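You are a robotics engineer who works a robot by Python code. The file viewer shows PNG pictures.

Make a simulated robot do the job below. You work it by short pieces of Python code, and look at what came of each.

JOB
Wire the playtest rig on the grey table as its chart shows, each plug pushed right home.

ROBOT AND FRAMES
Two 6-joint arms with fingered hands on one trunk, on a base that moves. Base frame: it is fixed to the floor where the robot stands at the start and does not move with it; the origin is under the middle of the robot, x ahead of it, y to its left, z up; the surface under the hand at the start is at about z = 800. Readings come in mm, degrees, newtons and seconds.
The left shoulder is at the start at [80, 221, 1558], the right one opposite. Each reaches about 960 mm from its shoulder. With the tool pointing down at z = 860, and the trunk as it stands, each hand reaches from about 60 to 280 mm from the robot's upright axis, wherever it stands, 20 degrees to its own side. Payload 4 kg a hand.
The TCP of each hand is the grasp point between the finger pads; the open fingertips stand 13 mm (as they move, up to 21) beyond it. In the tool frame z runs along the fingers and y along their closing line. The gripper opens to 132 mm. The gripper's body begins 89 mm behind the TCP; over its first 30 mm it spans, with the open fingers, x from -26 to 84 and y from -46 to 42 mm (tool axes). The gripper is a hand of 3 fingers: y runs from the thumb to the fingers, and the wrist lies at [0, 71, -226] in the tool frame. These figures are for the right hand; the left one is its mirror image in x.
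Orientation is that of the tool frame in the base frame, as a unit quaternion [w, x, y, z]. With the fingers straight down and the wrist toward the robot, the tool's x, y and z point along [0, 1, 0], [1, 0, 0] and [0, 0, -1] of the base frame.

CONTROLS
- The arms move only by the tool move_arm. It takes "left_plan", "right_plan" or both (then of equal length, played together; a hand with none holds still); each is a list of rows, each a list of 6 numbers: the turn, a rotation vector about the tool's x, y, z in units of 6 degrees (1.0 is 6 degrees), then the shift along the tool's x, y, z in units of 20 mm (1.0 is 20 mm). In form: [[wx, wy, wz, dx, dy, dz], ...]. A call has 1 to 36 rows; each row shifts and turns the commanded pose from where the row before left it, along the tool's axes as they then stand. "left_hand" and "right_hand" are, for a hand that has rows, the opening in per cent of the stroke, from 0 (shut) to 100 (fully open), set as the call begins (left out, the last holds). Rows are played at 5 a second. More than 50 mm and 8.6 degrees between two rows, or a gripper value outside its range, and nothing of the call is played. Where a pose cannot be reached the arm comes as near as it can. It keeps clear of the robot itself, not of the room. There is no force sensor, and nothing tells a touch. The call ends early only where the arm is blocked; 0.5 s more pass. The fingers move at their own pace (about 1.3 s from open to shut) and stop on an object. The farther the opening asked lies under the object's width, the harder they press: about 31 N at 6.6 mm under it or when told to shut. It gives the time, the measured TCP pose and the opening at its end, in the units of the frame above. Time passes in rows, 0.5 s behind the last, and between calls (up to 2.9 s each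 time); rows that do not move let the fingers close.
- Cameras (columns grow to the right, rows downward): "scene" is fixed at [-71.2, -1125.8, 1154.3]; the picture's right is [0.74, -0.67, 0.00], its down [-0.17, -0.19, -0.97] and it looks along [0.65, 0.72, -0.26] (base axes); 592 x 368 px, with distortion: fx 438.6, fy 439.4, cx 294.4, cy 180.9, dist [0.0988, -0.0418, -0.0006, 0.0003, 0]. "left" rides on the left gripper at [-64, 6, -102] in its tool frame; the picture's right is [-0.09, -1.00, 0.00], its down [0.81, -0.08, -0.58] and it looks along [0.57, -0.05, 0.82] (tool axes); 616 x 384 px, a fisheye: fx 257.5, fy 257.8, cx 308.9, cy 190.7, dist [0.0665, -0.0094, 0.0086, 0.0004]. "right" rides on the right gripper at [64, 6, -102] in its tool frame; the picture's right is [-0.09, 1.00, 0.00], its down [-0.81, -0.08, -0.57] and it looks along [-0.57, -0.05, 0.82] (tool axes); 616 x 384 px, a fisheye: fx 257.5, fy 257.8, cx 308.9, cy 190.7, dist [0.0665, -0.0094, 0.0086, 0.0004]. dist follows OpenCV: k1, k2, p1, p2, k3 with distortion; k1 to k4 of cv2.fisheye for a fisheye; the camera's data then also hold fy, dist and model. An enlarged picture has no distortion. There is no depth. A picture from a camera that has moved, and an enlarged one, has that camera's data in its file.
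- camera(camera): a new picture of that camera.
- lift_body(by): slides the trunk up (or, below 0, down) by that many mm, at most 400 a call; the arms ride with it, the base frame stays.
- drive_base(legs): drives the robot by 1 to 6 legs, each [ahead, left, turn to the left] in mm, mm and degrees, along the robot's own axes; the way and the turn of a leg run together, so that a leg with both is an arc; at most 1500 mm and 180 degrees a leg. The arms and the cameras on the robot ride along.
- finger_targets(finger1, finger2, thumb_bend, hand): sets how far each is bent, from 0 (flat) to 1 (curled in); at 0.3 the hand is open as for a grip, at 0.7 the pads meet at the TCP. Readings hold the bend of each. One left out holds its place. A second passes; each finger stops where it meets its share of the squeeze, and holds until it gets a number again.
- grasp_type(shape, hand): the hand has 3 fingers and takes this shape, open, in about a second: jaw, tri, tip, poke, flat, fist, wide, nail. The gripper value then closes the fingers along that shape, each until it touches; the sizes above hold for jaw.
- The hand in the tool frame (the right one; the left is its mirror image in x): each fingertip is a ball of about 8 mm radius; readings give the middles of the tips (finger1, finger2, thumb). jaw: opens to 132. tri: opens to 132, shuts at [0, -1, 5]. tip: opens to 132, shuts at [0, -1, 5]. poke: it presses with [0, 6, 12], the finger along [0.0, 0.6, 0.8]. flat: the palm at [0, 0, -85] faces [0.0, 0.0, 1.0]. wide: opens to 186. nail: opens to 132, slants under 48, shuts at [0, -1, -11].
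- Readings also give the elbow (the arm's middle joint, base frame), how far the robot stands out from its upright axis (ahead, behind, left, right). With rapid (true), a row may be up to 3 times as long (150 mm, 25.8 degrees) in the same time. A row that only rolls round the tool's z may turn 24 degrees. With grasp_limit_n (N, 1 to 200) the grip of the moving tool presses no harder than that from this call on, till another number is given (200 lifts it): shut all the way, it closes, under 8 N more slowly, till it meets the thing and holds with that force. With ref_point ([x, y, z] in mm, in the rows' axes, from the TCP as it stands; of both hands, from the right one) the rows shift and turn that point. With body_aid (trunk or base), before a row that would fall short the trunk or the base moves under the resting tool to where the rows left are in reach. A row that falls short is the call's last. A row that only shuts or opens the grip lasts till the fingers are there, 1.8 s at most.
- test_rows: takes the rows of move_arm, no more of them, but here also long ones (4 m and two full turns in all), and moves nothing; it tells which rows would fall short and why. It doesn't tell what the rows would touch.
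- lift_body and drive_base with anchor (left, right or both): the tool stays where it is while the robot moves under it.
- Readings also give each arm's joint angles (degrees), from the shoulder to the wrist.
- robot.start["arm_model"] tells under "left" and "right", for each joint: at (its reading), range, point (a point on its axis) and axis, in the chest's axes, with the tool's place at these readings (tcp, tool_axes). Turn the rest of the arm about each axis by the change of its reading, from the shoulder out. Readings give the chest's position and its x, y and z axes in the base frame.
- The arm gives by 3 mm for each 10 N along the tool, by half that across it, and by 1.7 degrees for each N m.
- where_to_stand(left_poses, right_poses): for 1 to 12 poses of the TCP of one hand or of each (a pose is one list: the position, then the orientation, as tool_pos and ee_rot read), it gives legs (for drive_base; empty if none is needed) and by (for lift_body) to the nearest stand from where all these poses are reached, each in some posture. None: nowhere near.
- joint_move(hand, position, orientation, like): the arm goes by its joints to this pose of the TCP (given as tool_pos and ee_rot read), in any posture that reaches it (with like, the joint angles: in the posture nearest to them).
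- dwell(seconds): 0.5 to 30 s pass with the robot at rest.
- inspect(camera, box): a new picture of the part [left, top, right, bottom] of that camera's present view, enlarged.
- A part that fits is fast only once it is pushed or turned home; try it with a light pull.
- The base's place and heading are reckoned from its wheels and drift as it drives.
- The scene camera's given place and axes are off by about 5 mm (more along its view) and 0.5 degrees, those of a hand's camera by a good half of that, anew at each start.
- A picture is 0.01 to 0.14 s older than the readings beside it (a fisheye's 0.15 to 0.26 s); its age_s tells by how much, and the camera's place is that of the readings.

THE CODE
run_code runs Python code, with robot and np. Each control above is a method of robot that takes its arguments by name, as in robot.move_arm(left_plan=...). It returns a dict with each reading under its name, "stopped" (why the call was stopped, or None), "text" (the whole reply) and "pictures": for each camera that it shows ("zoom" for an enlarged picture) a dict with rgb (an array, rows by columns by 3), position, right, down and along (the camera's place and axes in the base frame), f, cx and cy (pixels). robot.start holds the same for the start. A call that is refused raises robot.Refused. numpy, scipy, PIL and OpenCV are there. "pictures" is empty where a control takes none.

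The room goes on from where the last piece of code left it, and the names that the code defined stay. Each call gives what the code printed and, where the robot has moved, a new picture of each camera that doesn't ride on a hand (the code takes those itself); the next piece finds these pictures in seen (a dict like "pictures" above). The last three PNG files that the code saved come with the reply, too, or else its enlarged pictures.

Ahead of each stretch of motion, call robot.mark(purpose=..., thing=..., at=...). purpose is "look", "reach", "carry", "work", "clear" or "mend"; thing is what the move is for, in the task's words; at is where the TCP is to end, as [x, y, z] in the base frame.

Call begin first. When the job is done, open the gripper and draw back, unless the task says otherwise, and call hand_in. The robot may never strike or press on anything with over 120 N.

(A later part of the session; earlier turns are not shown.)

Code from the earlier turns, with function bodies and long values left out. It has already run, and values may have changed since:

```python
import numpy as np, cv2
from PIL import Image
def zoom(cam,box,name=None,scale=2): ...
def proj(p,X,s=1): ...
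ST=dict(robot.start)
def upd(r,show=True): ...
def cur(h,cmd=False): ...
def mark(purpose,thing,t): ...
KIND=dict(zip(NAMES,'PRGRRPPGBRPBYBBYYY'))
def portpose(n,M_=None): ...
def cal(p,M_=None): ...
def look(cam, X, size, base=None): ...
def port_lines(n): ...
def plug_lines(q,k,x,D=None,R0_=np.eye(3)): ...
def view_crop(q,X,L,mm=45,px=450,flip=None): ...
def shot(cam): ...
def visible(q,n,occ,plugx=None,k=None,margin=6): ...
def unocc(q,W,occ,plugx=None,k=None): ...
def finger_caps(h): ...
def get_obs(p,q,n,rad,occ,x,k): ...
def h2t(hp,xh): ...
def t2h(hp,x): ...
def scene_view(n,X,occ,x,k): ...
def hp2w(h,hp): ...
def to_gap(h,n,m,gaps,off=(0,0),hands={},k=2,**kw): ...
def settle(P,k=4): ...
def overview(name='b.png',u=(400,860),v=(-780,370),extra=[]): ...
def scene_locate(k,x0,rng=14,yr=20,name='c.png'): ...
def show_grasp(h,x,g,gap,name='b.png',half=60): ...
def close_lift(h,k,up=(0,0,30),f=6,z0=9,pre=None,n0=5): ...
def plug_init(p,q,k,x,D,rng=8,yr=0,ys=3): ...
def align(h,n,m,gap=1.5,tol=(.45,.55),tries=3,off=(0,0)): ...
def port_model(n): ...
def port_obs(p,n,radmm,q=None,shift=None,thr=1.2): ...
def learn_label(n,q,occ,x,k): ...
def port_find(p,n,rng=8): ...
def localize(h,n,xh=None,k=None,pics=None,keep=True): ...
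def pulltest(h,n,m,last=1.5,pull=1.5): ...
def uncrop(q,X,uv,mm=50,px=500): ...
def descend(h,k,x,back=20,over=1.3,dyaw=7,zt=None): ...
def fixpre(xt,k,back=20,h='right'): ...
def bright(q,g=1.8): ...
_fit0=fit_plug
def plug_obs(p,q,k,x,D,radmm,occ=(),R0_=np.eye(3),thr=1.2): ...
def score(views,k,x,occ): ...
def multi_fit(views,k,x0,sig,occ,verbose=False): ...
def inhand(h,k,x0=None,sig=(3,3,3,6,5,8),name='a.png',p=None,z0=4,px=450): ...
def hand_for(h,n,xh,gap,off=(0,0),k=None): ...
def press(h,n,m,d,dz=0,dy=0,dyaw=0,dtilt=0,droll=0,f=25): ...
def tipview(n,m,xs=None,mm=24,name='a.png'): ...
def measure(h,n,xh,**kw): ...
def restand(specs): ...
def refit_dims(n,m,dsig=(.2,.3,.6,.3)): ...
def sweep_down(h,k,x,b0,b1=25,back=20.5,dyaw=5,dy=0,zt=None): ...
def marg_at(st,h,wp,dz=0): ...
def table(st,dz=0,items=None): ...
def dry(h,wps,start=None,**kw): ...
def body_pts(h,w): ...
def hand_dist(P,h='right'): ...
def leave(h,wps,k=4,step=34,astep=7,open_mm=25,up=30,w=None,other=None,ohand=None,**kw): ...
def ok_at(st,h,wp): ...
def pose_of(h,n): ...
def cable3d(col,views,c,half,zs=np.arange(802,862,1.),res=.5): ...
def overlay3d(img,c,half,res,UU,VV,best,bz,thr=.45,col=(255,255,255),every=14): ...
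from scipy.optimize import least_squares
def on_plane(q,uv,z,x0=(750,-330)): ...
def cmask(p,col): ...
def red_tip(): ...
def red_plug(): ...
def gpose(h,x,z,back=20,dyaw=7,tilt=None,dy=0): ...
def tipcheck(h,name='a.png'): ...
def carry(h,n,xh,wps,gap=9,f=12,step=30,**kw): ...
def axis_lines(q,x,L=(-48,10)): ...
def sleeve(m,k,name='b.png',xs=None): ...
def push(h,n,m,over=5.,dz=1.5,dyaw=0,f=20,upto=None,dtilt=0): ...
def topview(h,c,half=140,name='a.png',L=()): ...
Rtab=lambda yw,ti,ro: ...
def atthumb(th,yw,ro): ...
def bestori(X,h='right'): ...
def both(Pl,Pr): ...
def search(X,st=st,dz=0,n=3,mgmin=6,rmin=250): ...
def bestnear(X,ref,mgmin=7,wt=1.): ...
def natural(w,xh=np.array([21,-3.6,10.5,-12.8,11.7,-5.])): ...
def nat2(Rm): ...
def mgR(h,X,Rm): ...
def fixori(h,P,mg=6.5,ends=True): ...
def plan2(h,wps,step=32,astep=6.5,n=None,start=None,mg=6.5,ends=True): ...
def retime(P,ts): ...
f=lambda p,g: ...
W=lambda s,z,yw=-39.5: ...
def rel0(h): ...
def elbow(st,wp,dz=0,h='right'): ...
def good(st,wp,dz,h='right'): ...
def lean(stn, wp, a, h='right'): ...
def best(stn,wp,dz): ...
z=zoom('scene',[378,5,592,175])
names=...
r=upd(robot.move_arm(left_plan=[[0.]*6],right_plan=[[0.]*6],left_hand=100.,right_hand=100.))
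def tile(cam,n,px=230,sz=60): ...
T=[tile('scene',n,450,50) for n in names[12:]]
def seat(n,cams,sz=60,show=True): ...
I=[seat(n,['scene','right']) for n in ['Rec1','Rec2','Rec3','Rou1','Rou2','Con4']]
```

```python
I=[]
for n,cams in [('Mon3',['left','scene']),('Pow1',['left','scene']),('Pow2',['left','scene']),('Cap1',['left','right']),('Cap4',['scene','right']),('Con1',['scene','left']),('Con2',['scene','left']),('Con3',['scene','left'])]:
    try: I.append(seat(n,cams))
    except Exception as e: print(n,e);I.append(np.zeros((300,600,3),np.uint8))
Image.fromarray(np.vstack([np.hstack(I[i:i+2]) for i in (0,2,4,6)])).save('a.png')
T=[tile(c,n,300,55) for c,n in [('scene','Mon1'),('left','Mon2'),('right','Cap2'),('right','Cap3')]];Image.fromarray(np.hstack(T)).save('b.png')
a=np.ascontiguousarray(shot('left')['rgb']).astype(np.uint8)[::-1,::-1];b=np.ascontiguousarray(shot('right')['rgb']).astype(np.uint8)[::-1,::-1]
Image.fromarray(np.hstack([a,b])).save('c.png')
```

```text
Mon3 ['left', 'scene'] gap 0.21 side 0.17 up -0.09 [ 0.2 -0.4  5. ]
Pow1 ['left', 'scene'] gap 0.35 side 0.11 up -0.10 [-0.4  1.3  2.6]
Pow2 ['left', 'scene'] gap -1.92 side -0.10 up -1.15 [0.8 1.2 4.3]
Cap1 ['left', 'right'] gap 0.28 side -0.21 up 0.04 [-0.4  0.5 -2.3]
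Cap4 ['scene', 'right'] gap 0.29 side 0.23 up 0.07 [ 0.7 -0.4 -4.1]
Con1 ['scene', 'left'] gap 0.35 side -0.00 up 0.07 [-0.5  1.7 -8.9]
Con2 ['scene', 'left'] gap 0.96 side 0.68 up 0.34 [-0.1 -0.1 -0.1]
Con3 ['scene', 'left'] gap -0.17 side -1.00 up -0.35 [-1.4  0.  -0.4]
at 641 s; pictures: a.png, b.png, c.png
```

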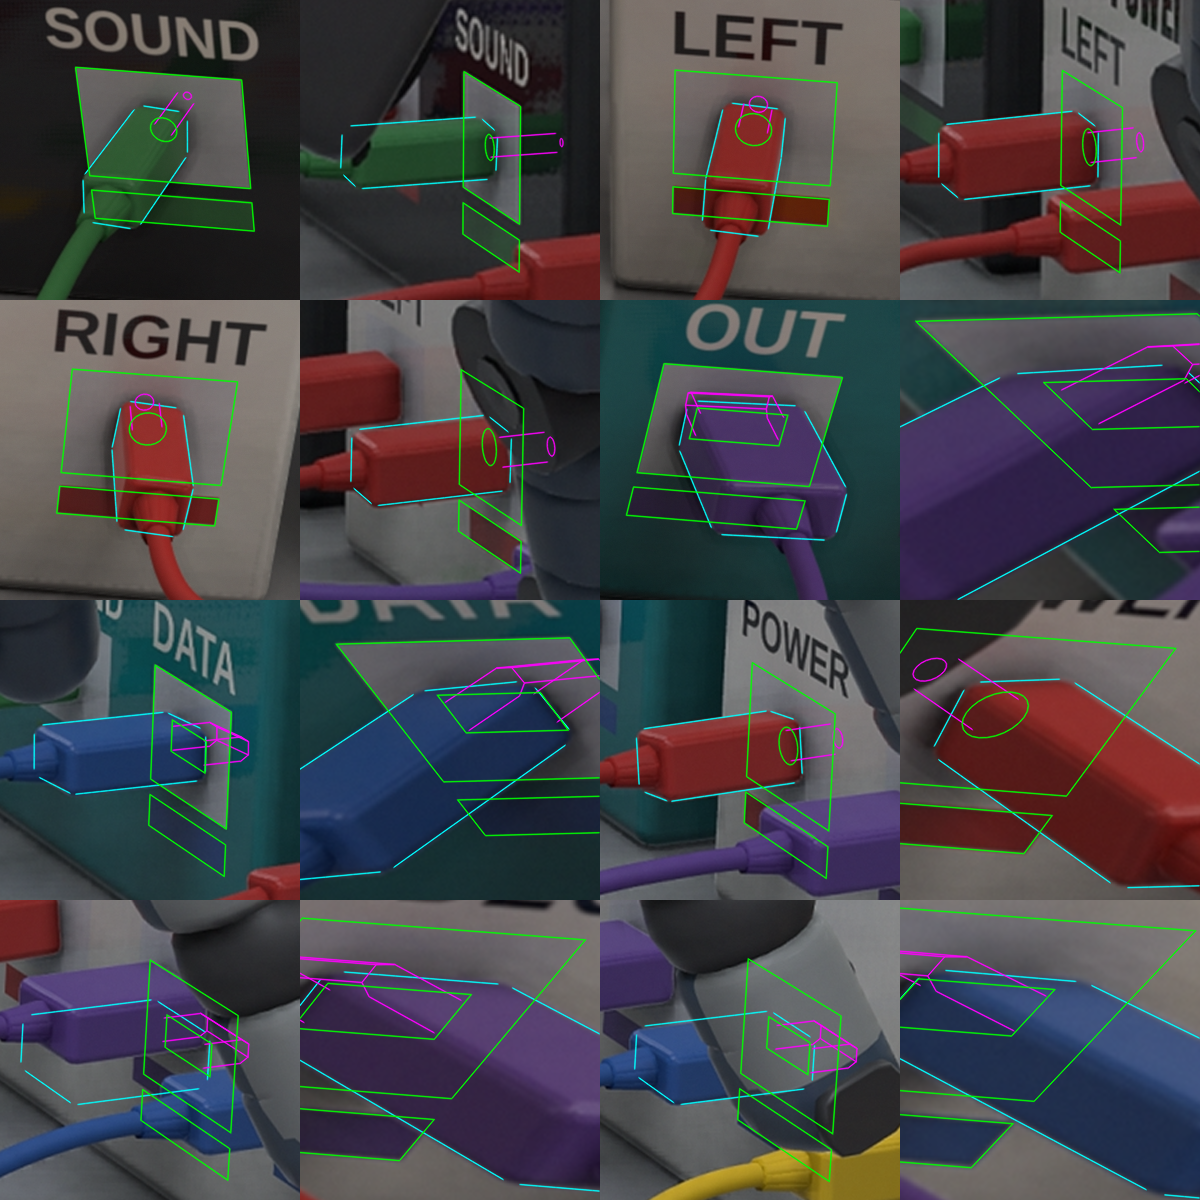

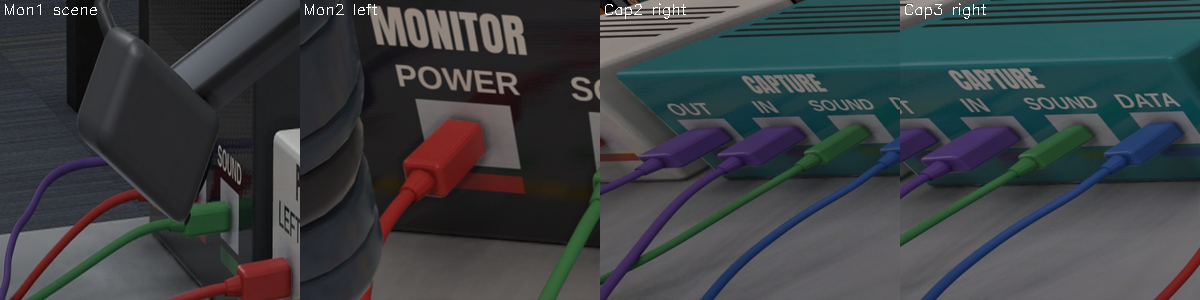

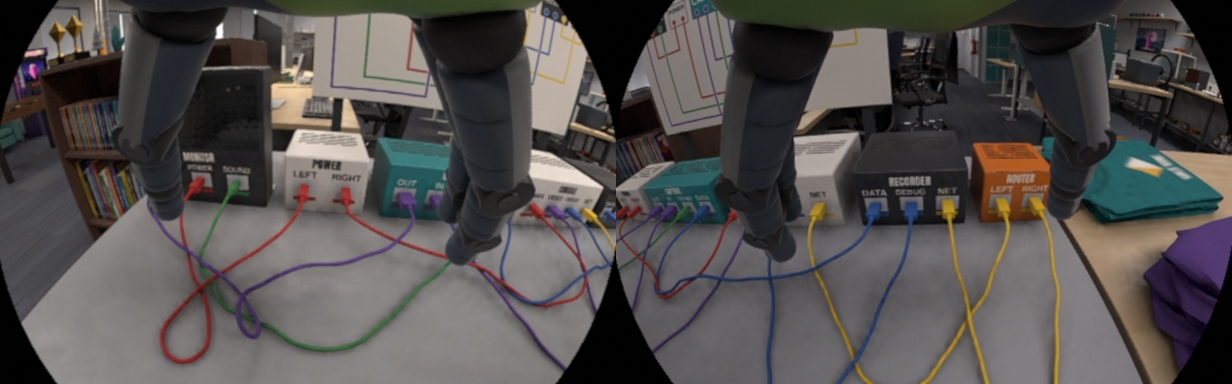

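Request:
hand_in()

```text
Handed in.
```

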